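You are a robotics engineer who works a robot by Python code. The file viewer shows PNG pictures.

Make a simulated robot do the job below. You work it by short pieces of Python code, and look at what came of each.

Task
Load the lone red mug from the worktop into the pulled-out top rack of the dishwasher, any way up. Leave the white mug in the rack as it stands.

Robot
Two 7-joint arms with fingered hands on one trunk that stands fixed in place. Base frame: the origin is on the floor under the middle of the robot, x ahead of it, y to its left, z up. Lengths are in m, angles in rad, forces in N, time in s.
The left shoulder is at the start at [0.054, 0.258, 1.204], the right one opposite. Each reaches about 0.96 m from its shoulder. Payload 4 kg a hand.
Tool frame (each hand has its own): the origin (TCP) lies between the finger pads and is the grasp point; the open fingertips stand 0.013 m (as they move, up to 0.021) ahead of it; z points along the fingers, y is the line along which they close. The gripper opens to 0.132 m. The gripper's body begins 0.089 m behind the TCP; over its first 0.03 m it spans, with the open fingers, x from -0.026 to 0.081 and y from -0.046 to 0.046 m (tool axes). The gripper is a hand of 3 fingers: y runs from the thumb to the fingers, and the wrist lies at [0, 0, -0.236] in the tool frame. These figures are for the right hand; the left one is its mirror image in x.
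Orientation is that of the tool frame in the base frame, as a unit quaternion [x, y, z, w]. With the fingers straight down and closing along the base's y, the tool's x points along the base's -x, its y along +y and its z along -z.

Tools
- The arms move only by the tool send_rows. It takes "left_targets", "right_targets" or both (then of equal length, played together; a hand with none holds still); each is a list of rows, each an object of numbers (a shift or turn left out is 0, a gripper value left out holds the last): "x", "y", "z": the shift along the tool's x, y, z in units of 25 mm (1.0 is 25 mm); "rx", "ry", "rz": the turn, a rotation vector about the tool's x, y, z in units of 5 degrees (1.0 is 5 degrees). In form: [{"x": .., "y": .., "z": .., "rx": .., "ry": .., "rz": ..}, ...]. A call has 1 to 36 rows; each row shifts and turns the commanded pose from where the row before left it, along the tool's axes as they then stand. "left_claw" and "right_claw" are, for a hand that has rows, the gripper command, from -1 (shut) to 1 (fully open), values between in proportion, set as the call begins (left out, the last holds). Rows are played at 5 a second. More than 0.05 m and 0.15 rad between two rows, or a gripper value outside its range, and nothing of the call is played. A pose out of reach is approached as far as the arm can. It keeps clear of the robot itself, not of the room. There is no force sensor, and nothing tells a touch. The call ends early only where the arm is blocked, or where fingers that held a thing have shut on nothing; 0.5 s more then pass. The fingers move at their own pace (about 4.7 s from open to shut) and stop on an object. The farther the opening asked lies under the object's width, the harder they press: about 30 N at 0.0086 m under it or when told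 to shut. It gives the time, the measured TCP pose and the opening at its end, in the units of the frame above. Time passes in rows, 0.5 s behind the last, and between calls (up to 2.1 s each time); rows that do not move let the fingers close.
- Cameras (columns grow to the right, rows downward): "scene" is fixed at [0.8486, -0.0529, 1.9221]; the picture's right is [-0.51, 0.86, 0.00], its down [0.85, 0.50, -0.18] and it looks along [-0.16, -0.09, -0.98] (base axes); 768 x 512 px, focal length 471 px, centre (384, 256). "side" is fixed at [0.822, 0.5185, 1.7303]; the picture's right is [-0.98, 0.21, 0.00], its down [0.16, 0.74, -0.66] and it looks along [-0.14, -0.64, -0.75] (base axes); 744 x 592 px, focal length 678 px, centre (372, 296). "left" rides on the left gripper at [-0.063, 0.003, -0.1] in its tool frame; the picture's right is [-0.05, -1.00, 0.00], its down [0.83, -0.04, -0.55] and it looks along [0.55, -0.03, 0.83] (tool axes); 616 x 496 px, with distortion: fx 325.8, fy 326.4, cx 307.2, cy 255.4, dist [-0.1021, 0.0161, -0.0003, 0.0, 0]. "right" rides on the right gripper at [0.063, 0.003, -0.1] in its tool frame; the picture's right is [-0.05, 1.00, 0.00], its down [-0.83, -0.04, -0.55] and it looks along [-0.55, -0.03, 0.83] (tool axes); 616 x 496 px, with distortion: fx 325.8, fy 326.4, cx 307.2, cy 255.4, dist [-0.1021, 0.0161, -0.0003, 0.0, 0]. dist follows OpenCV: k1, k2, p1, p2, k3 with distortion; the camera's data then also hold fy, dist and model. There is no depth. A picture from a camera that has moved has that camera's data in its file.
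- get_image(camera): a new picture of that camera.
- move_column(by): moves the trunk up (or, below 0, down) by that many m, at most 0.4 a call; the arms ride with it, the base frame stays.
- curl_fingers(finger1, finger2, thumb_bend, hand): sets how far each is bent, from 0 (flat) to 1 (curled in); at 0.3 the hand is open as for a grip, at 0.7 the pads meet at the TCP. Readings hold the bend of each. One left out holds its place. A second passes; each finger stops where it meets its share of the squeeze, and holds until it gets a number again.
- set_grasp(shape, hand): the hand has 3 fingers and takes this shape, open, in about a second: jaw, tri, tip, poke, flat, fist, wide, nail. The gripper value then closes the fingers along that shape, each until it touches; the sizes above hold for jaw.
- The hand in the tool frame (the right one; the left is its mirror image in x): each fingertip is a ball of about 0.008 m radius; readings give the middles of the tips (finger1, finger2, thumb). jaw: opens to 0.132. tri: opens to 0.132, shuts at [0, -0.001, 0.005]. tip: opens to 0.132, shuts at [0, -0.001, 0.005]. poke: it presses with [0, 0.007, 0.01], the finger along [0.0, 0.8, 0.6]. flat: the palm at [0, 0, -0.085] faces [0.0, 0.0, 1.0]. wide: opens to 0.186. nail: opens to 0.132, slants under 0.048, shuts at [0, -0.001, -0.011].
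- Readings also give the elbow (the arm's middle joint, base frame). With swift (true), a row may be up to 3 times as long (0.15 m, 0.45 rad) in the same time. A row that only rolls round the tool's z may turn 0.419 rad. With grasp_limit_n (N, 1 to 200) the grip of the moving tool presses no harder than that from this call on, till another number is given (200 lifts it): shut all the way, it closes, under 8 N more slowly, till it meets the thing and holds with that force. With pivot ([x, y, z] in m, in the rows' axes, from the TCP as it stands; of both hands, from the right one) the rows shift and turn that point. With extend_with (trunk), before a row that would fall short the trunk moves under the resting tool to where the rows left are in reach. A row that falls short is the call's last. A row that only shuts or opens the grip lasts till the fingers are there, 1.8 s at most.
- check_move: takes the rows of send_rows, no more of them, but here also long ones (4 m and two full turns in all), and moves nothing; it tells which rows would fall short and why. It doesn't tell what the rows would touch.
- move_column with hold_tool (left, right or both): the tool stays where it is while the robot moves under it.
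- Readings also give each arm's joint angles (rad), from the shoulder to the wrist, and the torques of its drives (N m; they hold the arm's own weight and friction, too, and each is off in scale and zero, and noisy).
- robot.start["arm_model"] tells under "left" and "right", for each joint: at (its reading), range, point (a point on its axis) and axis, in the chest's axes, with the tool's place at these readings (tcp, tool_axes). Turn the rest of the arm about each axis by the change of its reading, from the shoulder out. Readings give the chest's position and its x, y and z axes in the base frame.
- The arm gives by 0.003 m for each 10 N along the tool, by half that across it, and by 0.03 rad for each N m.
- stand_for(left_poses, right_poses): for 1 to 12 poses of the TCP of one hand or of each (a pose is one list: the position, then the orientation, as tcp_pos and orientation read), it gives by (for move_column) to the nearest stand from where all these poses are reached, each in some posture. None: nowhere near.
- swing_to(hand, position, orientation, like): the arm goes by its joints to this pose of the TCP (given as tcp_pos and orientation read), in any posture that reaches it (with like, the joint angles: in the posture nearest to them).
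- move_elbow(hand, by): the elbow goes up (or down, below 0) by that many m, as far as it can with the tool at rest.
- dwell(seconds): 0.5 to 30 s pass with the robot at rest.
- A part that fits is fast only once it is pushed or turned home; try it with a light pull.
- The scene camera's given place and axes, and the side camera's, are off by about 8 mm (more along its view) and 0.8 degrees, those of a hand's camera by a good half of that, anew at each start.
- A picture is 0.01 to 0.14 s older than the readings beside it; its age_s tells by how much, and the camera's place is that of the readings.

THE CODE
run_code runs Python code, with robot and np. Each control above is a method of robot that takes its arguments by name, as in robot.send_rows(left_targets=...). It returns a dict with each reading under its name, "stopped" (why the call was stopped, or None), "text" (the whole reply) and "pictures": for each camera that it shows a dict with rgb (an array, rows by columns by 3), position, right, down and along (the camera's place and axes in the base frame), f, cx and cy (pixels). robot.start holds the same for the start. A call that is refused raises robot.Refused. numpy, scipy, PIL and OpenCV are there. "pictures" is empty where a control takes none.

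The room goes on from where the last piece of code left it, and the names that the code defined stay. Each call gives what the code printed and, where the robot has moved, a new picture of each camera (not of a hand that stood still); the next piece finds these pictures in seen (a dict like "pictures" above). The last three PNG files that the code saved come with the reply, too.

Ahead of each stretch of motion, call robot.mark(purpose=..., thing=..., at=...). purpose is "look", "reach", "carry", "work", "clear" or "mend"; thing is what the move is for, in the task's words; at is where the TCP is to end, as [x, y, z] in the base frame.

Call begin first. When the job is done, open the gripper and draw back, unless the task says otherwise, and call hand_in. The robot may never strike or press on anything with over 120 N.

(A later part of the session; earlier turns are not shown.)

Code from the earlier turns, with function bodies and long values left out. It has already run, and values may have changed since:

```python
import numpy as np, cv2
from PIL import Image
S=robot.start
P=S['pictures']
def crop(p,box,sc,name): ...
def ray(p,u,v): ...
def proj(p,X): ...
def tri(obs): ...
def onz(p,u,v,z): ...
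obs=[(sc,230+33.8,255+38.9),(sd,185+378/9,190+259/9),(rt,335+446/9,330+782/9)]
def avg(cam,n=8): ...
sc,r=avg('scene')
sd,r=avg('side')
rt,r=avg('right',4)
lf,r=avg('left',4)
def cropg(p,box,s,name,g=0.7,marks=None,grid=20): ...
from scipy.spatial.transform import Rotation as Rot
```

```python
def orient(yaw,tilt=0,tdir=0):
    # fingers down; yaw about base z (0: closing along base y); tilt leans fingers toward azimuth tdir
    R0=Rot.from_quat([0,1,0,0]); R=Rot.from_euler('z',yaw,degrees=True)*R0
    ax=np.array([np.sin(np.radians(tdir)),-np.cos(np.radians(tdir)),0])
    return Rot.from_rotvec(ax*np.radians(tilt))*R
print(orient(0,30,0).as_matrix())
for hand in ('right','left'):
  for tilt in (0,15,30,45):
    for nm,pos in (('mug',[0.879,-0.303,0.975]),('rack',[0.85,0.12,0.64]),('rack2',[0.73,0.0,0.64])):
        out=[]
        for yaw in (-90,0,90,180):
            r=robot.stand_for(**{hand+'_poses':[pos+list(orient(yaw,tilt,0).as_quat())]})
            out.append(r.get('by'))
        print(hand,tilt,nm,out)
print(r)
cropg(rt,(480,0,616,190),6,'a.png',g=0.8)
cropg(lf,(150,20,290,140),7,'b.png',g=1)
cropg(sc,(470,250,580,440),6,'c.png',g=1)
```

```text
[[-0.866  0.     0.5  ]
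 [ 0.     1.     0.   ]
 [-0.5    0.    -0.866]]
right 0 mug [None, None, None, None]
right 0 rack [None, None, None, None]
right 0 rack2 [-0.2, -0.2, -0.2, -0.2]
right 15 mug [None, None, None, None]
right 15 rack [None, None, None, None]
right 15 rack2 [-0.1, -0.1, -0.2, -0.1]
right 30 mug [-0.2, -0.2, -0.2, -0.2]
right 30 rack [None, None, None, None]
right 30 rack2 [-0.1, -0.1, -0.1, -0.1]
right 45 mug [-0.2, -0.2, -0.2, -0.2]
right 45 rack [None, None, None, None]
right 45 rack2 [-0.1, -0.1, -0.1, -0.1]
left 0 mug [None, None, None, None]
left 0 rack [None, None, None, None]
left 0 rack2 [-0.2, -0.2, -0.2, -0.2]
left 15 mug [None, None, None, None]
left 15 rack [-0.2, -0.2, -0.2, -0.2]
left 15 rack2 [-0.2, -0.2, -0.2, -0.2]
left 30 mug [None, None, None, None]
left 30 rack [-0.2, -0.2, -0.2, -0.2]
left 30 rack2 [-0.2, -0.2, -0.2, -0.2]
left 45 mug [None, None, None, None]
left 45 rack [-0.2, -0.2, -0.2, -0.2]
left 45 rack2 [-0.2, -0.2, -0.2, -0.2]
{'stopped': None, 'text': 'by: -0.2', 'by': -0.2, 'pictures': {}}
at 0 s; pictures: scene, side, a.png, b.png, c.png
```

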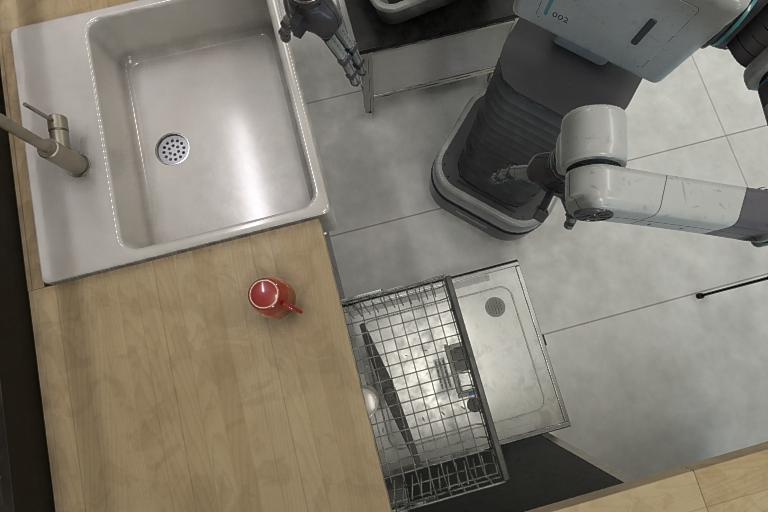

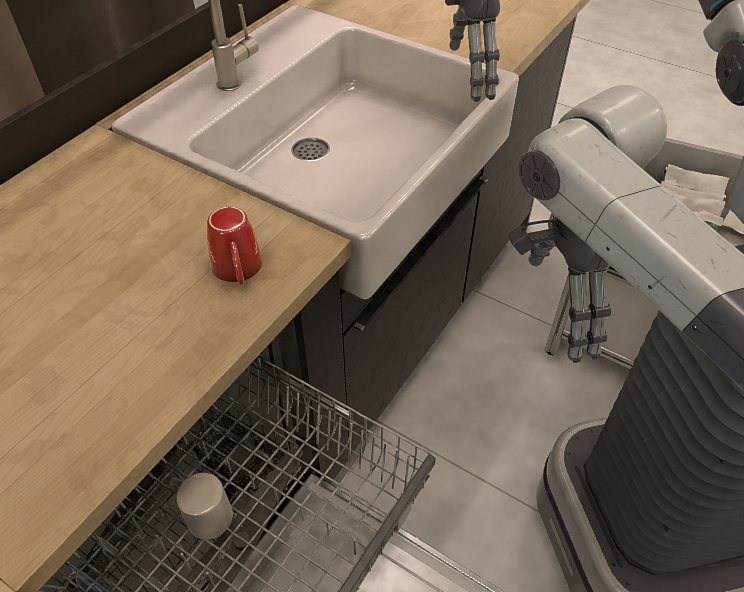

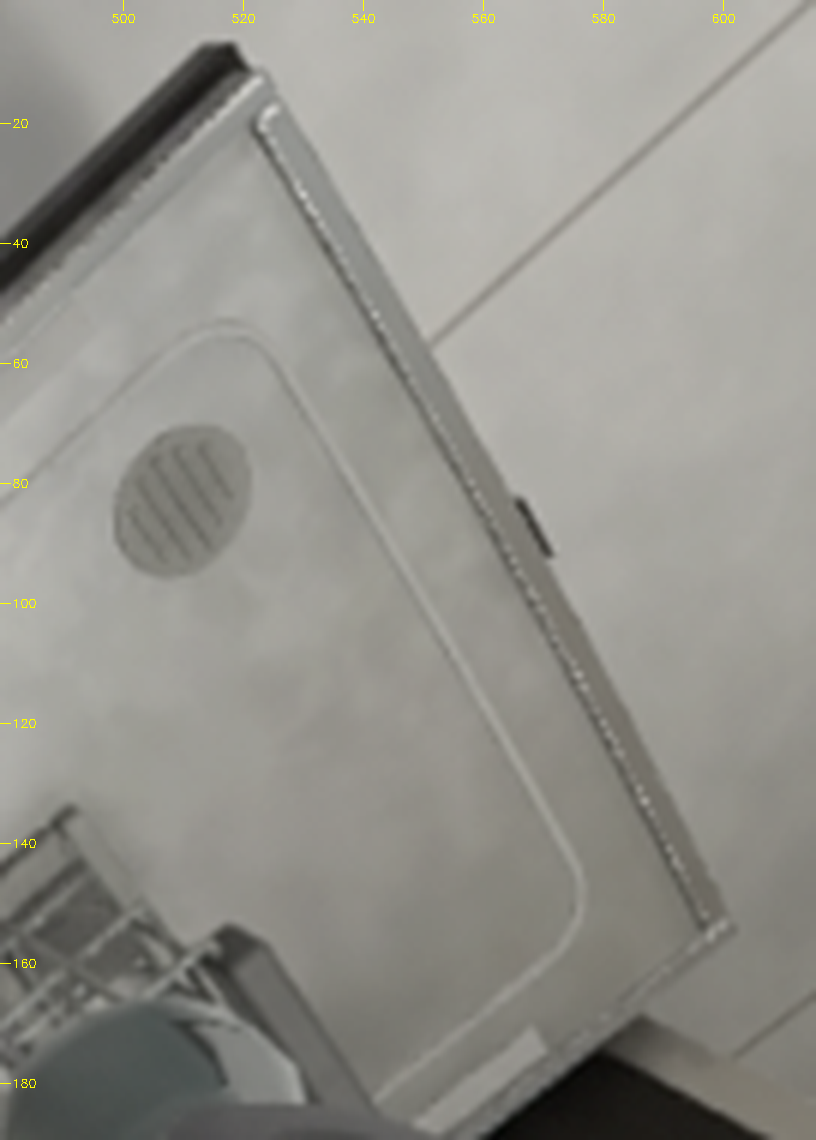

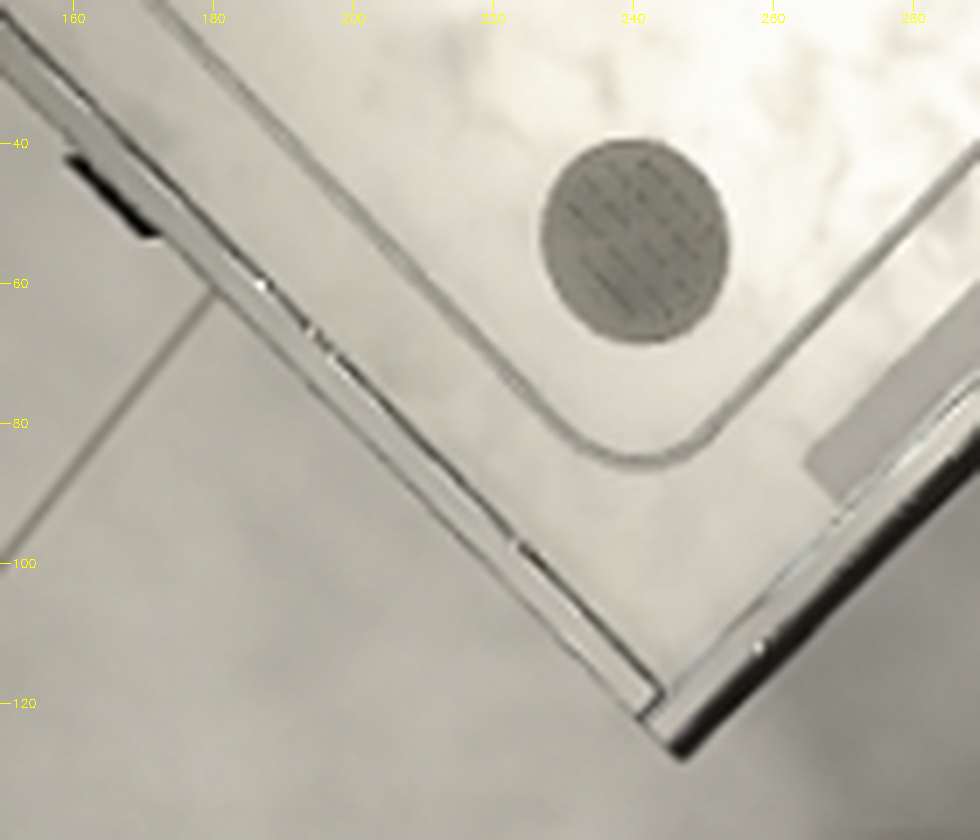

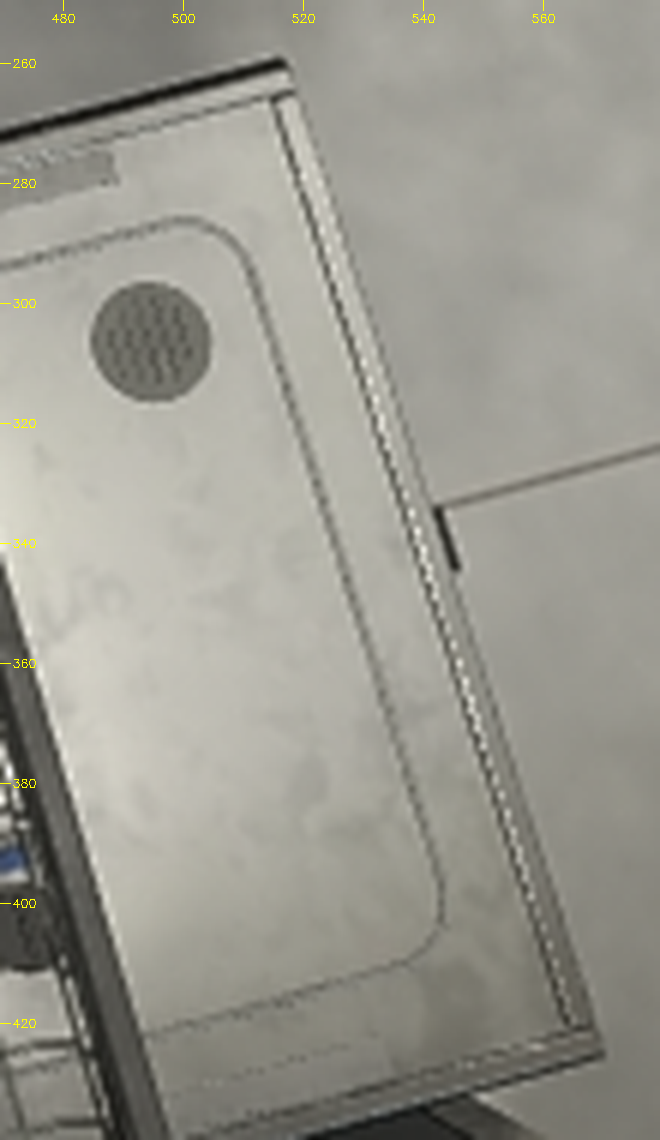

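```python
from scipy.optimize import least_squares
cams={'sc':sc,'sd':sd,'rt':rt,'lf':lf}
tips={h:np.array(S[h+'_tcp_pos'])+Rot.from_quat(S[h+'_orientation']).apply(S[h+'_fingertips']) for h in('left','right')}
known=[(tips['right'][0],{'sc':(361.9,71.0),'sd':(490.5,95)}),(tips['right'][1],{'sc':(355,81.4),'sd':(476,97)}),(tips['right'][2],{'sc':(285.8,37.6),'sd':(454.6,45.6)}),
(tips['left'][0],{'sd':(574.7,356.2)}),(tips['left'][1],{'sd':(594,352.5)})]
pts={'mug':{'sc':(263.8,293.9),'sd':(227,218.8),'rt':(384.55,416.9)},
'rail':{'sc':(381.6,290.1),'sd':(349,413.6),'rt':(434.4,208)},
'bar':{'sc':(448.1,276.1),'sd':(432.6,455.6),'rt':(521.3,155.8)},
'white':{'sd':(200,494),'rt':(460.6,307)},
'vent':{'sc':(470+151/6,250+342/6),'rt':(480+183/6,501/6),'lf':(150+635/7,20+241/7)},
'latch':{'sc':(470+447/6,250+538/6),'rt':(480+534/6,527/6),'lf':(150+111/7,20+197/7)},
'dc':{'sc':(470+287/6,250+59/6),'rt':(480+233/6,43/6),'lf':(150+682/7,20+760/7)},
'dc2':{'sc':(470+605/6,250+1054/6),'rt':(480+737/6,928/6)},
'drain':{'sc':(172.7,149.2),'sd':(310.6,149.3)},
't1':{'sc':(444.3,345.6),'sd':(355.4,554.4)},'t2':{'sc':(425,350.3),'sd':(328.6,536.5)},'t3':{'sc':(405.5,355.4),'sd':(302.8,520.3)},
's1':{'sc':(335+706/7,265+219/7),'sd':(220+925/5,400+476/5)},
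's2':{'sc':(335+650/7,265+238/7),'sd':(220+864/5,400+442/5)},
's3':{'sc':(335+593/7,265+253/7),'sd':(220+807/5,400+409/5)},
's5':{'sc':(335+479/7,265+284/7),'sd':(220+700/5,400+343/5)},
}
del pts['s1']
def adj(p,d):
    q=dict(p); R=Rot.from_rotvec(d[3:6]); q['position']=np.array(p['position'])+d[:3]
    for k in('right','down','along'): q[k]=R.apply(np.array(p[k]))
    return q
names=list(cams); pn=list(pts)
X0=np.array([tri([(cams[c],*uv) for c,uv in pts[k].items()])[0] for k in pn])
def res(x):
    C={c:adj(cams[c],x[6*i:6*i+6]) for i,c in enumerate(names)}; X=x[24:].reshape(-1,3); r=[]
    for k,Xk in zip(pn,X):
        for c,uv in pts[k].items(): r+=list((proj(C[c],Xk)[0]-uv)/0.6)
    for Xk,o in known:
        for c,uv in o.items(): r+=list((proj(C[c],Xk)[0]-uv)/0.8)
    for i,c in enumerate(names):
        s=1 if c in('sc','sd') else .55
        r+=list(x[6*i:6*i+3]/(0.006*s))+list(x[6*i+3:6*i+6]/(0.009*s))
    return np.array(r)
sol=least_squares(res,np.r_[np.zeros(24),X0.ravel()],loss='soft_l1')
print(sol.x[:24].reshape(4,6)); print(np.round(sol.fun,1))
for k,X in zip(pn,sol.x[24:].reshape(-1,3)): print(k,X)
C={c:adj(cams[c],sol.x[6*i:6*i+6]) for i,c in enumerate(names)}
def topview(p,z,xr,yr,res_=0.0005,g=0.8):
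    xs=np.arange(xr[1],xr[0],-res_); ys=np.arange(yr[1],yr[0],-res_)
    Yg,Xg=np.meshgrid(ys,xs); uv=proj(p,np.c_[Xg.ravel(),Yg.ravel(),np.full(Xg.size,z)]).reshape(*Xg.shape,2)-0.5
    a=(255*(p['rgb']/255.)**g).astype(np.uint8)
    im=cv2.remap(a,uv[...,0].astype(np.float32),uv[...,1].astype(np.float32),cv2.INTER_CUBIC)
    f=lambda x,y:(int(round((yr[1]-y)/res_)),int(round((xr[1]-x)/res_)))
    for x in np.arange(np.ceil(xr[0]*20)/20,xr[1],0.05):
        cv2.putText(im,'%.2f'%x,(2,f(x,0)[1]+4),0,0.4,(255,255,0),1)
        for y in np.arange(np.ceil(yr[0]*20)/20,yr[1],0.05):
            cv2.circle(im,f(x,y),2,(255,255,0),-1); cv2.putText(im,'%.2f'%y,(f(x,y)[0]-15,12),0,0.4,(255,255,0),1)
    return im,f
Image.fromarray(topview(C['sc'],0.57,(0.58,1.08),(-0.2,0.3))[0]).save('a.png')
Image.fromarray(topview(C['sd'],0.57,(0.58,1.08),(-0.2,0.3))[0]).save('b.png')
```

```text
[[-0.0038  0.0008 -0.0103 -0.0024  0.0048 -0.0057]
 [-0.001  -0.0034  0.0066  0.0041  0.0017  0.0015]
 [ 0.0089  0.0039 -0.0011  0.0049 -0.0003 -0.0011]
 [ 0.0003 -0.0014 -0.0006 -0.0042 -0.0007 -0.0009]]
[-0.1  0.  -0.  -0.1  0.1 -0.1 -1.3  0.9  0.5 -0.1  0.3 -0.2  0.2 -1.
  0.6  0.4 -0.4  1.9 -0.3 -0.2  0.2 -0.4  0.2  0.3  0.1 -0.   0.4  0.
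  0.1  0.1  0.   0.   0.1  0.  -0.7 -0.1  0.1 -0.2 -0.3 -0.1  0.2 -0.1
 -0.1  0.1  0.2 -0.3 -0.3  0.1  0.2 -0.3 -0.2  0.  -0.1  0.1  0.1 -0.
 -0.1  0.2  0.1 -0.   0.1 -0.1 -0.1  0.  -0.   0.   0.  -0.   0.2 -0.3
 -0.2  0.1 -0.2 -0.2  0.5 -0.2 -0.   0.7 -0.4  0.3  0.7  0.1  0.1  0.1
 -0.4 -0.6  0.2  0.2 -0.6  0.1 -1.7 -0.3  0.5 -0.6 -0.2 -0.6  1.1  0.5
  0.2  0.2  2.7  1.2 -0.3  1.  -0.1 -0.2  0.1 -0.4 -0.2 -0.9 -0.1 -0.2]
mug [ 0.8739 -0.3006  1.0152]
rail [ 0.7199 -0.1342  0.6505]
bar [0.6008 0.0011 0.6913]
white [ 0.9943 -0.0253  0.6673]
vent [0.5232 0.2221 0.2242]
latch [0.5351 0.4289 0.2124]
dc [0.3222 0.2156 0.1998]
dc2 [0.7506 0.6358 0.2158]
drain [ 0.6845 -0.7767  0.7692]
t1 [0.7554 0.0922 0.5693]
t2 [0.7947 0.0518 0.5691]
t3 [0.8344 0.0118 0.565 ]
s2 [ 0.6648 -0.0113  0.569 ]
s3 [ 0.6821 -0.0284  0.5688]
s5 [ 0.7157 -0.0623  0.5693]
at 0 s; pictures: a.png, b.png
```

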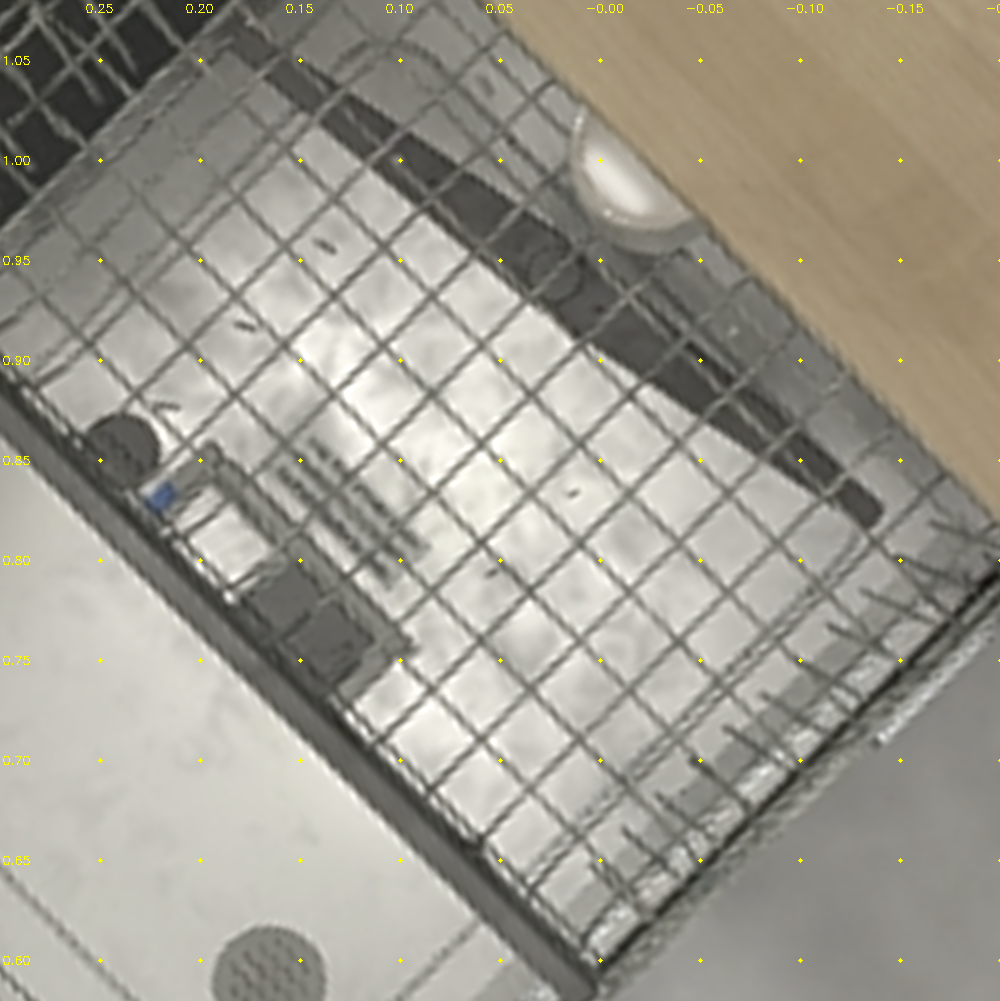

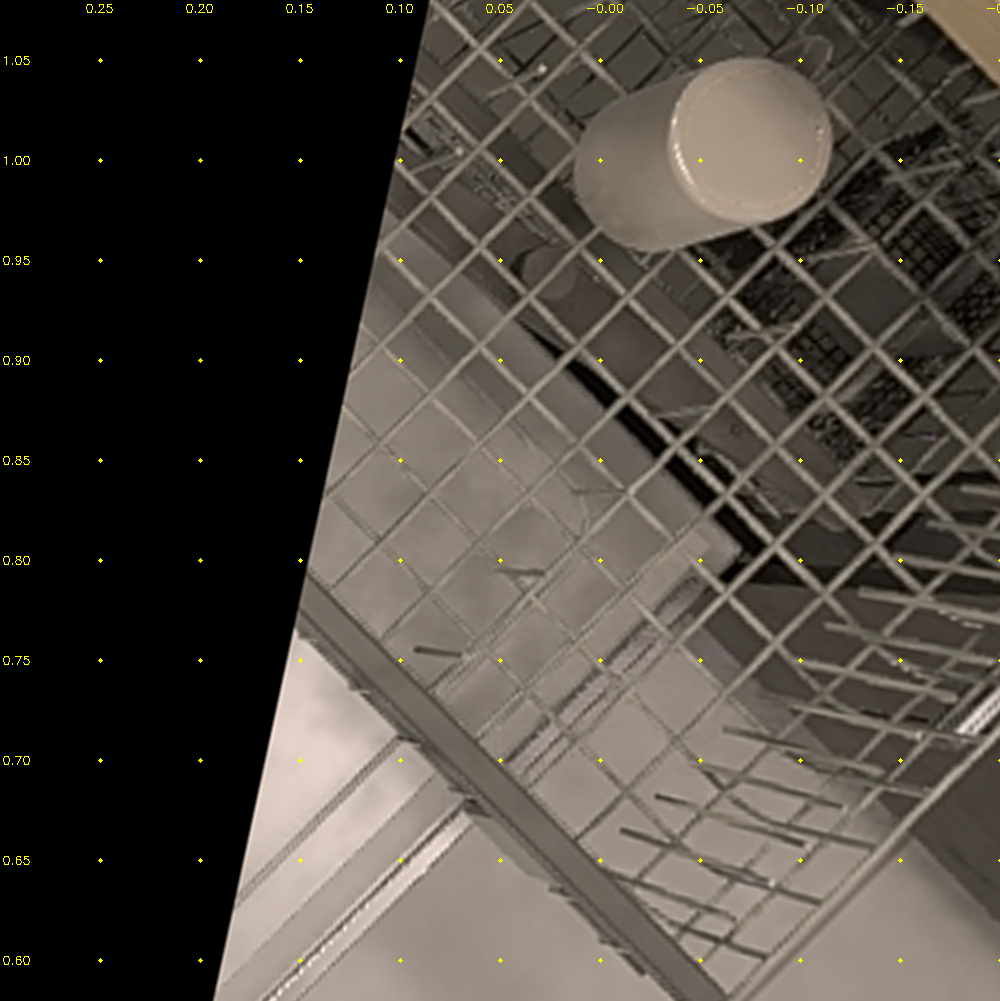

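```python
Sc,Sd,Rt=C['sc'],C['sd'],C['rt']
print('corner',tri([(Sc,320,219.5),(Sd,350,239.5)]))
M=np.array([0.8739,-0.3006,1.0152])
def prof(p,uvs,M):
    out=[]
    for u,v in uvs:
        o,d=ray(p,u,v); t=(M[:2]-o[:2])@d[:2]/(d[:2]@d[:2]); X=o+t*d
        out.append((round(np.linalg.norm(X[:2]-M[:2]),4),round(X[2],4)))
    return np.array(out)
f=lambda L:[(335+x/9,330+y/9) for x,y in L]
print(prof(Rt,f([(126,290),(150,420),(185,570),(225,700),(262,810)]),M)); print(prof(Rt,f([(555,220),(580,350),(610,510),(622,620),(630,740)]),M))
g=lambda L:[(185+x/9,190+y/9) for x,y in L]
print(prof(Sd,g([(243,735),(222,600),(200,460),(200,280)]),M)); print(prof(Sd,g([(694,660),(660,520),(620,370),(552,220)]),M))
# rim near points on a plane
for z in (0.90,0.91,0.92):
    print(z,[np.linalg.norm(onz(p,*uv,z)[:2]-M[:2]).round(4) for p,uv in [(Rt,f([(360,142)])[0]),(Sd,g([(420,828)])[0]),(Sc,(230+66,255+43))]])
# handle
print('handle root',tri([(Sc,230+53,255+48.3),(Sd,*g([(432,478)])[0]),(Rt,*f([(645,660)])[0])]))
for az in (85,90,95,100):
    n=np.array([-np.sin(np.radians(az)),np.cos(np.radians(az)),0]); H=[]
    for uv in f([(640,650),(710,580),(757,470),(735,360),(670,310),(590,320)]):
        o,d=ray(Rt,*uv); X=o+d*((M-o)@n)/(d@n); H.append(X)
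    H=np.array(H); print(az,np.c_[np.linalg.norm(H[:,:2]-M[:2],axis=1),H[:,2]].T, ((proj(Sc,H)-[230,255])*10).round(0).tolist(),((proj(Sd,H)-[185,190])*9).round(0).tolist())
U=np.array([0.712,0.702,0]);U/=np.linalg.norm(U);V=np.array([-U[1],U[0],0])
uv_=lambda X:np.array([X@U,X@V,X[2]])
def onv(p,u,v,n,c):
    o,d=ray(p,u,v); return o+d*(c-o@n)/(d@n)
s3=np.array([0.6821,-0.0284,0.5688]); print('side tine',uv_(s3),uv_(onv(Sd,220+827/5,400+212/5,V,s3@V)))
t1=np.array([0.7554,0.0922,0.5693]); print('short tine',uv_(t1),uv_(onv(Sd,354.2,538,U,t1@U)))
print('bar',uv_(np.array([0.6008,0.0011,0.6913])))
print('top wire',uv_(onz(Sd,220+1040/5,400+266/5,0.685)),uv_(onz(Sd,349,408,0.685)),uv_(onz(Sc,335+50/7,265+250/7,0.685)))
print('edge',uv_(onz(Sc,320,219.5,0.91)),uv_(onz(Sc,391,510,0.91)),'sink',uv_(onz(Sc,326,200,0.925)),uv_(onz(Sc,290,52,0.925)))
```

```text
corner (array([ 0.6788, -0.3092,  0.9219]), [0.0003, 0.0003])
[[0.0418 0.9096]
 [0.0404 0.9392]
 [0.0378 0.9708]
 [0.034  0.9961]
 [0.0305 1.0163]]
[[0.0409 0.9107]
 [0.0391 0.9398]
 [0.0369 0.9727]
 [0.0341 0.9933]
 [0.0305 1.0143]]
[[0.0424 0.9086]
 [0.04   0.9435]
 [0.0377 0.9781]
 [0.0303 1.0188]]
[[0.0416 0.9047]
 [0.0399 0.9422]
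 [0.0375 0.9805]
 [0.0305 1.0176]]
0.9 [np.float64(0.0241), np.float64(0.0298), np.float64(0.0405)]
0.91 [np.float64(0.0358), np.float64(0.0383), np.float64(0.0423)]
0.92 [np.float64(0.0476), np.float64(0.0472), np.float64(0.0441)]
handle root (array([ 0.8708, -0.2636,  0.997 ]), [0.0003, 0.0005, 0.0004])
85 [[0.0382 0.054  0.0686 0.071  0.0614 0.0453]
 [0.9916 0.9782 0.9559 0.9318 0.9202 0.9225]] [[522.0, 515.0], [600.0, 567.0], [680.0, 617.0], [710.0, 631.0], [683.0, 608.0], [619.0, 563.0]] [[397.0, 509.0], [408.0, 629.0], [427.0, 779.0], [448.0, 881.0], [458.0, 884.0], [456.0, 810.0]]
90 [[0.0371 0.0523 0.0663 0.0686 0.0595 0.044 ]
 [0.9936 0.9812 0.9599 0.9362 0.9242 0.9254]] [[525.0, 497.0], [604.0, 541.0], [683.0, 585.0], [713.0, 599.0], [686.0, 580.0], [622.0, 542.0]] [[414.0, 495.0], [432.0, 607.0], [457.0, 749.0], [478.0, 850.0], [484.0, 858.0], [476.0, 791.0]]
95 [[0.0364 0.0511 0.0646 0.0669 0.058  0.0431]
 [0.9955 0.984  0.9637 0.9405 0.928  0.9282]] [[528.0, 480.0], [607.0, 517.0], [687.0, 554.0], [716.0, 568.0], [689.0, 554.0], [625.0, 523.0]] [[430.0, 481.0], [455.0, 586.0], [486.0, 721.0], [507.0, 820.0], [508.0, 832.0], [494.0, 773.0]]
100 [[0.0359 0.0504 0.0635 0.0657 0.0571 0.0425]
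 [0.9973 0.9866 0.9673 0.9445 0.9316 0.9309]] [[531.0, 463.0], [610.0, 493.0], [690.0, 525.0], [720.0, 538.0], [692.0, 528.0], [627.0, 504.0]] [[446.0, 467.0], [477.0, 566.0], [513.0, 695.0], [535.0, 792.0], [532.0, 808.0], [511.0, 755.0]]
side tine [ 0.4658 -0.4991  0.5688] [ 0.4566 -0.4991  0.7022]
short tine [ 0.6026 -0.4647  0.5693] [ 0.6026 -0.4655  0.6409]
bar [ 0.4286 -0.421   0.6913]
top wire [ 0.4259 -0.4319  0.685 ] [ 0.4261 -0.5956  0.685 ] [ 0.4229 -0.706   0.685 ]
edge [ 0.263  -0.6977  0.91  ] [ 0.8725 -0.6948  0.91  ] sink [ 0.2278 -0.6742  0.925 ] [-0.1435 -0.6741  0.925 ]
at 0 s; pictures: none, as the robot has not moved
```

```python
for phi in (-60,-45,45,55,65,75):
    out=[]
    for th in (20,25,30,35,40,45,50):
        r=robot.stand_for(right_poses=[[0.874,-0.3006,0.968]+list(orient(phi+180,th,phi).as_quat())])
        out.append(r.get('by'))
    print(phi,out)
```

```text
-60 [None, None, None, -0.2, -0.2, -0.2, -0.2]
-45 [None, -0.2, -0.2, -0.2, -0.2, -0.2, -0.2]
45 [None, None, -0.2, -0.2, -0.2, -0.2, -0.2]
55 [None, None, None, None, -0.2, -0.2, -0.2]
65 [None, None, None, None, None, None, None]
75 [None, None, None, None, None, None, None]
at 0 s; pictures: scene, side
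```

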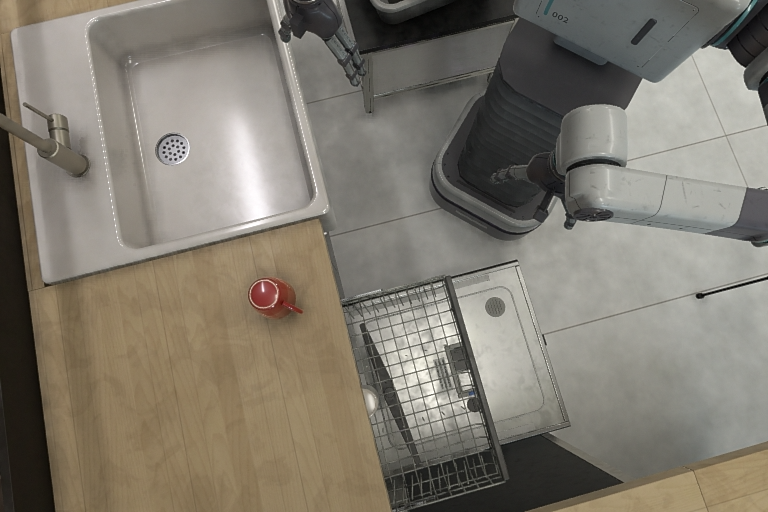

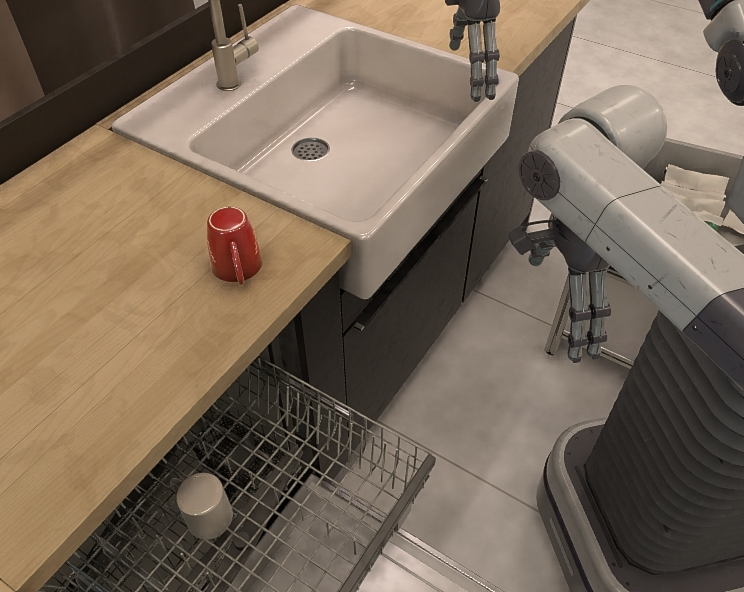

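```python
xy=lambda u,v,z:U*u+V*v+np.array([0,0,z])
for u,v in ((0.67,-0.55),(0.69,-0.55),(0.68,-0.53)):
  for phi in (25,35,45):
    out=[]
    for th in (30,35,40,45):
        r=robot.stand_for(right_poses=[list(xy(u,v,0.627))+list(orient(phi+180,th,phi).as_quat())])
        out.append(r.get('by'))
    print(u,v,xy(u,v,0.627),phi,out)
AM=S['arm_model']
def fk(q,hand,st):
    m=AM[hand]; R=np.eye(3); t=np.zeros(3); pts=[]
    for i in range(7):
        p=np.array(m['point'][i]); a=np.array(m['axis'][i]); a/=np.linalg.norm(a)
        pts.append(R@p+t)
        Ri=Rot.from_rotvec(a*(q[i]-m['at'][i])).as_matrix()
        t=R@(p-Ri@p)+t; R=R@Ri
    Cx=np.array(st['chest axes']).T; c=np.array(st['chest position'])
    return c+Cx@(R@np.array(m['tcp'])+t), Cx@R@np.array(m['tool_axes']).T, c+np.array(pts)@Cx.T
print(fk(S['right_joint angles'],'right',S))
for q4 in (0.035,0.3,0.6,0.8,1.0,1.2):
    q=list(S['right_joint angles']);q[3]=q4;p=fk(q,'right',S)[2];print(q4,np.linalg.norm(p[5]-p[1]))
```

```text
0.67 -0.55 [0.8632 0.0787 0.627 ] 25 [None, None, -0.2, -0.2]
0.67 -0.55 [0.8632 0.0787 0.627 ] 35 [-0.2, -0.2, -0.2, -0.2]
0.67 -0.55 [0.8632 0.0787 0.627 ] 45 [-0.2, -0.2, -0.2, -0.2]
0.69 -0.55 [0.8775 0.0928 0.627 ] 25 [None, None, -0.2, -0.2]
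0.69 -0.55 [0.8775 0.0928 0.627 ] 35 [None, -0.2, -0.2, -0.2]
0.69 -0.55 [0.8775 0.0928 0.627 ] 45 [None, None, -0.2, -0.2]
0.68 -0.53 [0.8563 0.1    0.627 ] 25 [None, None, None, -0.2]
0.68 -0.53 [0.8563 0.1    0.627 ] 35 [None, None, None, -0.2]
0.68 -0.53 [0.8563 0.1    0.627 ] 45 [-0.2, -0.2, -0.2, -0.2]
(array([ 0.4623, -0.3981,  1.1727]), array([[-0.9999,  0.0012,  0.0032],
       [ 0.001 ,  1.    , -0.0012],
       [-0.0032, -0.0012, -0.9999]]), array([[ 0.0539, -0.185 ,  1.2038],
       [ 0.0539, -0.2586,  1.2038],
       [ 0.0628, -0.3439,  1.2588],
       [ 0.1145, -0.538 ,  1.3897],
       [ 0.2362, -0.5304,  1.4076],
       [ 0.4615, -0.3978,  1.409 ],
       [ 0.4617, -0.3979,  1.354 ]]))
0.035 0.7150369929157038
0.3 0.7085828281600498
0.6 0.6863710558389056
0.8 0.6629998961582287
1.0 0.6330451309160796
1.2 0.5968121022571602
at 0 s; pictures: scene, side
```

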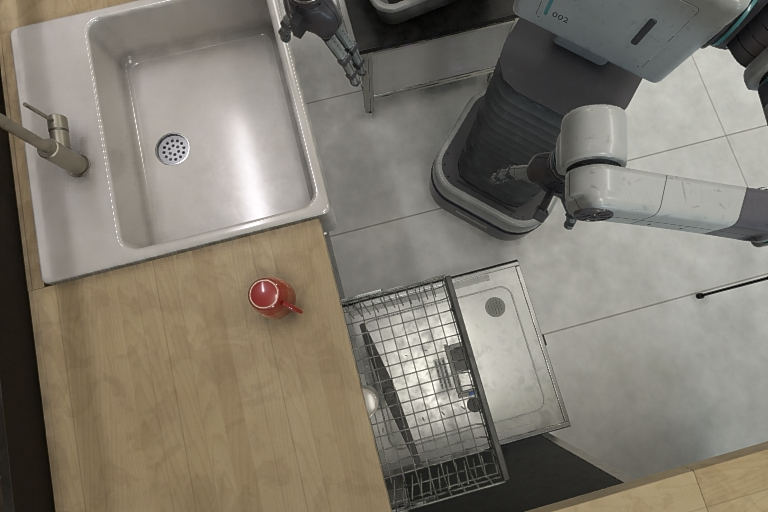

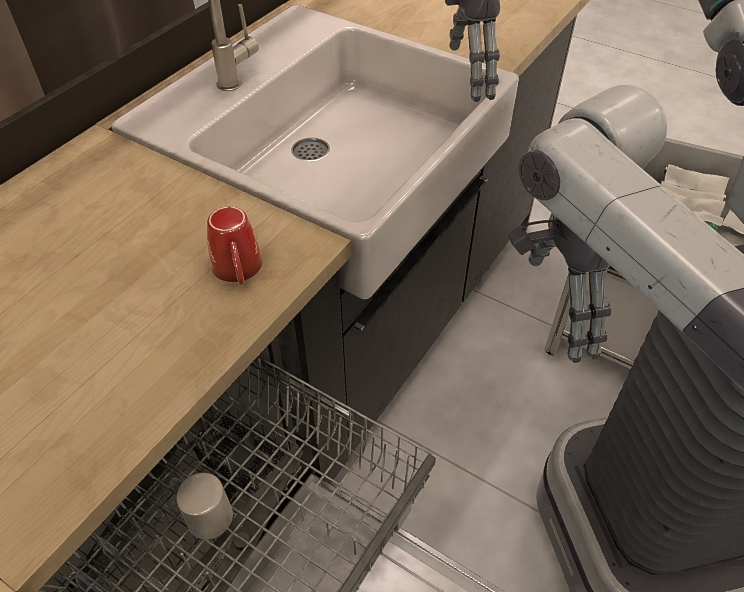

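```python
cap=tri([(Sc,594,213),(Sd,540,175)]);print(cap, fk(S['left_joint angles'],'left',S)[2])
def uvview(p,z,ur,vr,res_=0.0004,g=0.8):
    us=np.arange(ur[0],ur[1],res_); vs=np.arange(vr[0],vr[1],res_)
    Vg,Ug=np.meshgrid(vs,us); X=Ug.ravel()[:,None]*U+Vg.ravel()[:,None]*V+[0,0,z]
    uv=proj(p,X).reshape(*Ug.shape,2)-0.5
    a=(255*(p['rgb']/255.)**g).astype(np.uint8)
    im=cv2.remap(a,uv[...,0].astype(np.float32),uv[...,1].astype(np.float32),cv2.INTER_CUBIC)
    return im,us,vs
from scipy.signal import find_peaks
from scipy.ndimage import gaussian_filter1d as gf
im,us,vs=uvview(Sc,0.57,(0.5,0.82),(-0.63,-0.47))
gI=im.mean(2)
a=gI.mean(1);a=gf(a,15)-a;print('u wires',us[find_peaks(a,height=8)[0]])
a=gI.mean(0);a=gf(a,15)-a;print('v wires',vs[find_peaks(a,height=8)[0]])
from scipy.spatial.transform import Slerp
def mkrows(p0,R0,poses):
    rows=[];p=np.array(p0);R=R0
    for pn_,Rn in poses:
        d=R.inv().apply(pn_-p)/0.025; w=np.degrees((R.inv()*Rn).as_rotvec())/5
        rows.append(dict(x=float(d[0]),y=float(d[1]),z=float(d[2]),rx=float(w[0]),ry=float(w[1]),rz=float(w[2]))); p=np.array(pn_);R=Rn
    return rows
def ease(n,a=0.25):
    t=(np.arange(n)+.5)/n; w=np.minimum(1,np.minimum(t,1-t)/a+0.15); s=np.cumsum(w); return s/s[-1]
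def line(p0,R0,p1,R1,n):
    sl=Slerp([0,1],Rot.concatenate([R0,R1])); return [(np.array(p0)+(np.array(p1)-p0)*s,sl(min(s,1))) for s in ease(n)]
pose=lambda st,h='right':(np.array(st[h+'_tcp_pos']),Rot.from_quat(st[h+'_orientation']))
Rg=orient(48,40,48); print(Rg.as_matrix())
p0,R0=pose(S)
for p1 in ([0.76,-0.385,1.10],[0.78,-0.385,1.09],[0.80,-0.383,1.09]):
    rows=mkrows(p0,R0,line(p0,R0,p1,Rg,13))
    print(robot.check_move(right_targets=rows)['text'])
G=np.array([0.874,-0.3006,0.972]);zt=Rg.apply([0,0,1])
for p in (G,G-0.12*zt,G+[0,0,0.05],np.array([0.78,-0.385,1.09]),xy(0.67,-0.55,1.0),xy(0.67,-0.55,0.627)):
    print(p,robot.stand_for(right_poses=[list(p)+list(Rg.as_quat())])['text'])
```

```text
(array([0.5772, 0.0886, 1.3588]), [0.0001, 0.0001]) [[0.0539 0.1842 1.2037]
 [0.0538 0.2578 1.2037]
 [0.1405 0.3066 1.2259]
 [0.3567 0.3927 1.2835]
 [0.4344 0.3013 1.3116]
 [0.4829 0.0483 1.3562]
 [0.4831 0.0482 1.3013]]
u wires [0.5136 0.5484 0.5832 0.618  0.6528 0.6876 0.7224 0.7572 0.792 ]
v wires [-0.5948 -0.56   -0.5252 -0.5016 -0.4904 -0.4788]
[[-0.5126 -0.7431  0.4301]
 [-0.5693  0.6691  0.4777]
 [-0.6428 -0.     -0.766 ]]
every row is in reach
right fingertips at the last pose, as now bent (base frame): [[0.7, -0.34, 1.09], [0.712, -0.326, 1.105], [0.816, -0.433, 1.098]]
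every row is in reach
right fingertips at the last pose, as now bent (base frame): [[0.72, -0.34, 1.08], [0.732, -0.326, 1.095], [0.836, -0.433, 1.088]]
every row is in reach
right fingertips at the last pose, as now bent (base frame): [[0.74, -0.338, 1.08], [0.752, -0.324, 1.095], [0.856, -0.431, 1.088]]
[ 0.874  -0.3006  0.972 ] by: -0.2
[ 0.8224 -0.3579  1.0639] by: -0.2
[ 0.874  -0.3006  1.022 ] by: -0.2
[ 0.78  -0.385  1.09 ] by: -0.1
[0.8632 0.0787 1.    ] by: -0.2
[0.8632 0.0787 0.627 ] by: -0.2
at 0 s; pictures: scene, side
```

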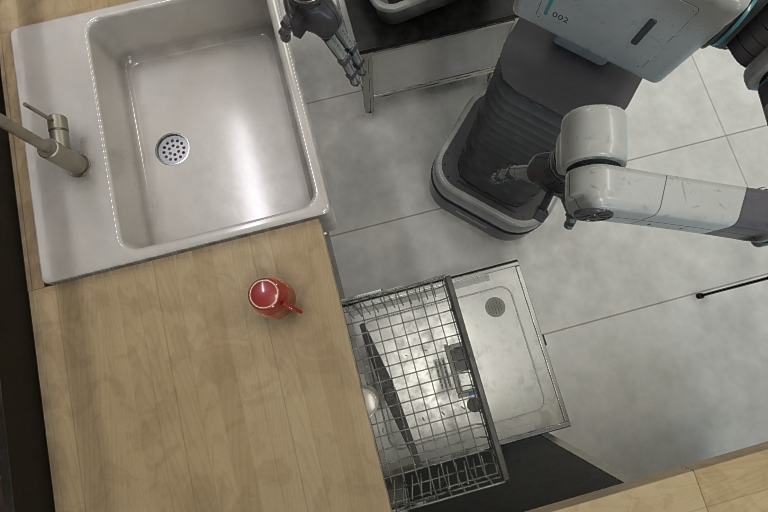

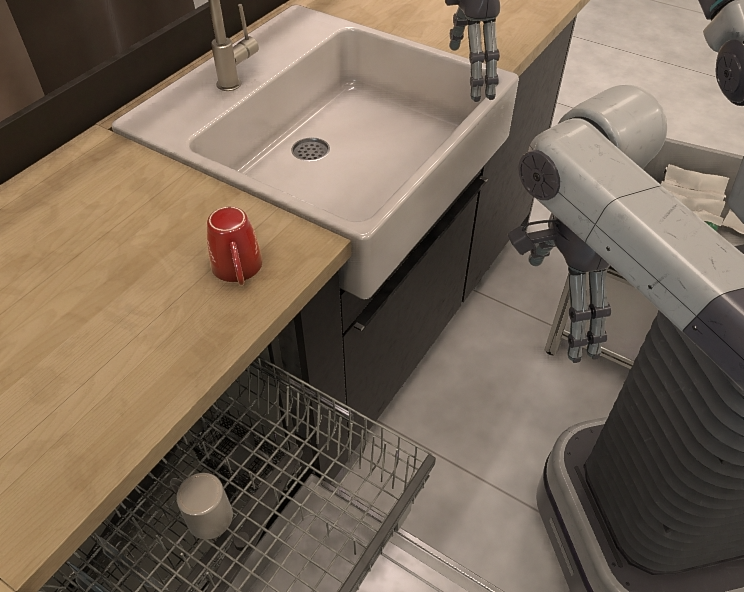

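```python
def show(r):
    print({k:r[k] for k in r if k not in('pictures','text')})
p1=np.array([0.785,-0.385,1.095])
robot.mark(purpose="reach",thing="red mug",at=[float(x) for x in G])
r=robot.send_rows(right_targets=mkrows(p0,R0,line(p0,R0,p1,Rg,13)),right_claw=1)
show(r)
if r['stopped'] is None:
    r=robot.move_column(by=-0.23,hold_tool='right'); print(r['text'])
st=r
```

```text
{'stopped': None, 'time_s': 3.8, 'left_tcp_pos': [0.4869, 0.047, 1.1166], 'left_orientation': [-0.001, 1.0, 0.001, -0.001], 'left_opening': 0.1318, 'left_shape': 'jaw', 'left_bend': [0.3, 0.3, 0.3], 'left_fingertips': [[-0.0119, 0.0738, 0.0048], [0.0119, 0.0746, 0.0048], [-0.0001, -0.0751, 0.0041]], 'left_joint angles': [1.955, 0.499, -1.503, 1.599, -1.344, 1.749, -0.442], 'left_joint torques': [16.88, -0.27, 11.31, -1.01, 0.52, 0.1, -0.05], 'left_elbow': [0.3581, 0.3967, 1.283], 'right_tcp_pos': [0.7821, -0.3859, 1.0964], 'right_orientation': [-0.382, 0.858, 0.139, 0.315], 'right_opening': 0.1319, 'right_shape': 'jaw', 'right_bend': [0.3, 0.3, 0.3], 'right_fingertips': [[0.0122, 0.0736, 0.0048], [-0.0118, 0.0741, 0.0054], [0.0002, -0.0747, 0.0043]], 'right_joint angles': [-1.051, 2.344, 0.829, 0.836, -0.426, 1.059, 0.419], 'right_joint torques': [22.51, 5.47, 6.24, -3.26, 1.06, -0.21, -0.09], 'right_elbow': [0.2944, -0.4834, 1.2824], "right joints allow a turn about the tool's z of": [2.793, -3.491], 'trunk travel left (down, up)': [-0.236, 0.226], 'chest position': [0.02, -0.0015, 1.2073], 'chest axes': [[0.9907, 0.0002, -0.1361], [0.0, 1.0, 0.0013], [0.1361, -0.0013, 0.9907]]}
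time_s: 7.9
left_tcp_pos: [0.4874, 0.0475, 0.8884]
left_orientation: [0.0, 1.0, -0.001, 0.0]
left_opening: 0.1318
left_shape: jaw
left_bend: [0.3, 0.3, 0.3]
left_fingertips: [[-0.0119, 0.0738, 0.0048], [0.0119, 0.0746, 0.0048], [-0.0001, -0.0751, 0.0041]]
left_joint angles: [2.182, 0.463, -1.114, 1.874, -1.333, 2.011, -0.086]
left_joint torques: [14.21, 0.44, 9.81, -1.28, 0.41, 0.06, -0.06]
left_elbow: [0.4859, 0.3855, 0.9614]
right_tcp_pos: [0.7812, -0.3848, 1.0968]
right_orientation: [-0.382, 0.858, 0.139, 0.315]
right_opening: 0.1319
right_shape: jaw
right_bend: [0.3, 0.3, 0.3]
right_fingertips: [[0.0122, 0.0736, 0.0048], [-0.0118, 0.0741, 0.0054], [0.0002, -0.0747, 0.0043]]
right_joint angles: [-0.171, 2.309, 0.92, 0.852, -0.641, 1.506, 0.735]
right_joint torques: [16.97, 10.91, 5.84, -2.25, 1.19, -0.49, -0.04]
right_elbow: [0.344, -0.4939, 1.0975]
trunk travel left (down, up): [-0.006, 0.456]
chest position: [0.1437, -0.0012, 0.9379]
chest axes: [[0.8641, 0.0006, -0.5034], [0.0001, 1.0, 0.0014], [0.5034, -0.0012, 0.8641]]
at 8 s; pictures: scene, right, left, side
```

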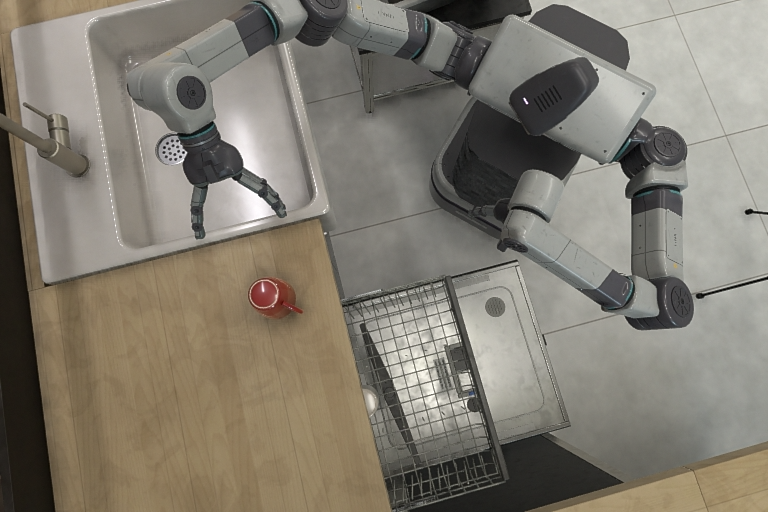

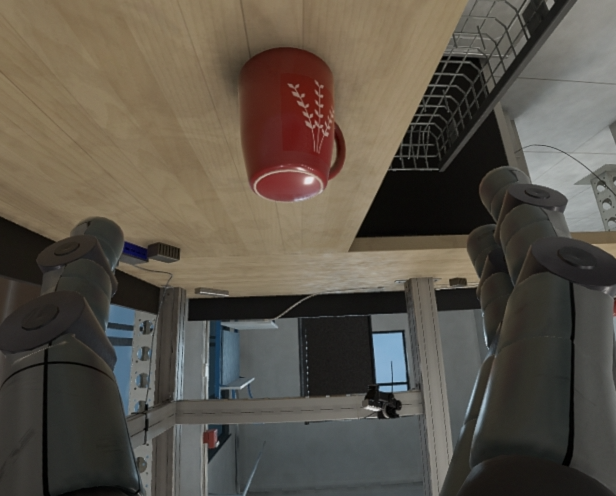

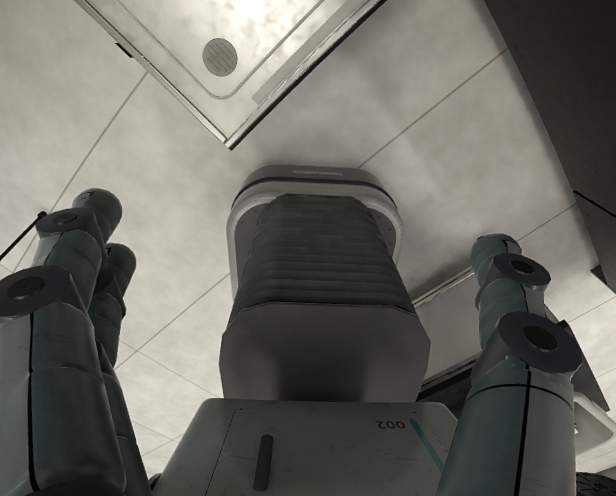

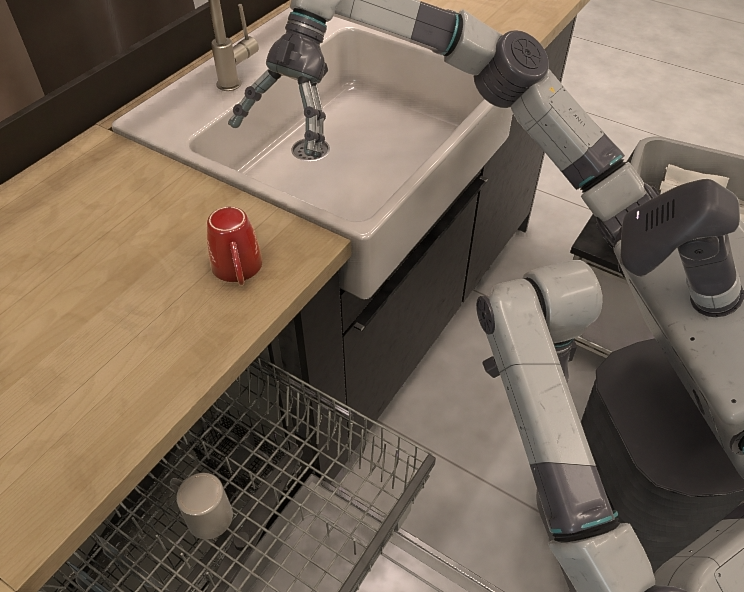

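```python
rt2,_=avg('right',4); sc2,_=avg('scene',4); sd2,_=avg('side',4)
print({k:v for k,v in rt2.items() if k!='rgb'})
pp,RR=pose(st); T2=pp+RR.apply(st['right_fingertips'])
print(proj(Sc,T2),proj(Sd,T2),proj(rt2,M))
cropg(rt2,(225,35,365,215),6,'a.png',g=0.8)
cropg(sc2,(180,170,300,250),9,'b.png',g=0.7,marks=proj(Sc,T2))
cropg(sd2,(220,90,340,170),9,'c.png',g=0.7,marks=proj(Sd,T2))
Rp=orient(40,40,40)
way=[(G,Rg),(G+[0,0,0.05],Rg),(xy(0.67,-0.5426,1.0),Rp),(xy(0.67,-0.5426,0.8),Rp),(xy(0.67,-0.5426,0.62),Rp)]
print(robot.check_move(right_targets=mkrows(pp,RR,way))['text'])
print(fk(st['right_joint angles'],'right',st))
```

```text
{'position': array([ 0.7035, -0.4665,  1.1347]), 'right': array([-0.7155,  0.6979,  0.031 ]), 'down': array([0.2147, 0.1774, 0.9605]), 'along': array([ 0.6647,  0.6939, -0.2768]), 'f': 325.8, 'cx': 307.2, 'cy': 255.4, 'fy': 326.4, 'dist': array([-0.1021,  0.0161, -0.0003,  0.    ,  0.    ]), 'model': 'radial', 'age_s': 0.055}
[[281.1759 207.2764]
 [282.4401 214.3217]
 [201.3617 234.7985]] [[316.1243 154.5644]
 [309.1437 153.212 ]
 [235.2609 124.7278]] [[294.9772 194.7375]]
right hand would fall short: row 3, 4, 5 (row 3: joint 2 at its end (1 is at the shoulder); short by 0.267 m and 0.087 rad; another posture of the arm reaches the last pose; with extend_with the robot looks for a place from which the rows are in reach)
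right fingertips at the last pose, as now bent (base frame): [[0.805, 0.137, 0.608], [0.819, 0.148, 0.624], [0.907, 0.028, 0.616]]
(array([ 0.7774, -0.3822,  1.1048]), array([[-0.5067, -0.7432,  0.437 ],
       [-0.5685,  0.6691,  0.4788],
       [-0.6482, -0.0058, -0.7614]]), array([[ 0.1746, -0.1843,  0.9204],
       [ 0.1747, -0.2579,  0.9204],
       [ 0.2186, -0.3332,  0.9731],
       [ 0.3476, -0.4921,  1.098 ],
       [ 0.4498, -0.5307,  1.1553],
       [ 0.6741, -0.4953,  1.2848],
       [ 0.6982, -0.469 ,  1.2429]]))
at 8 s; pictures: scene, side, a.png, b.png, c.png
```

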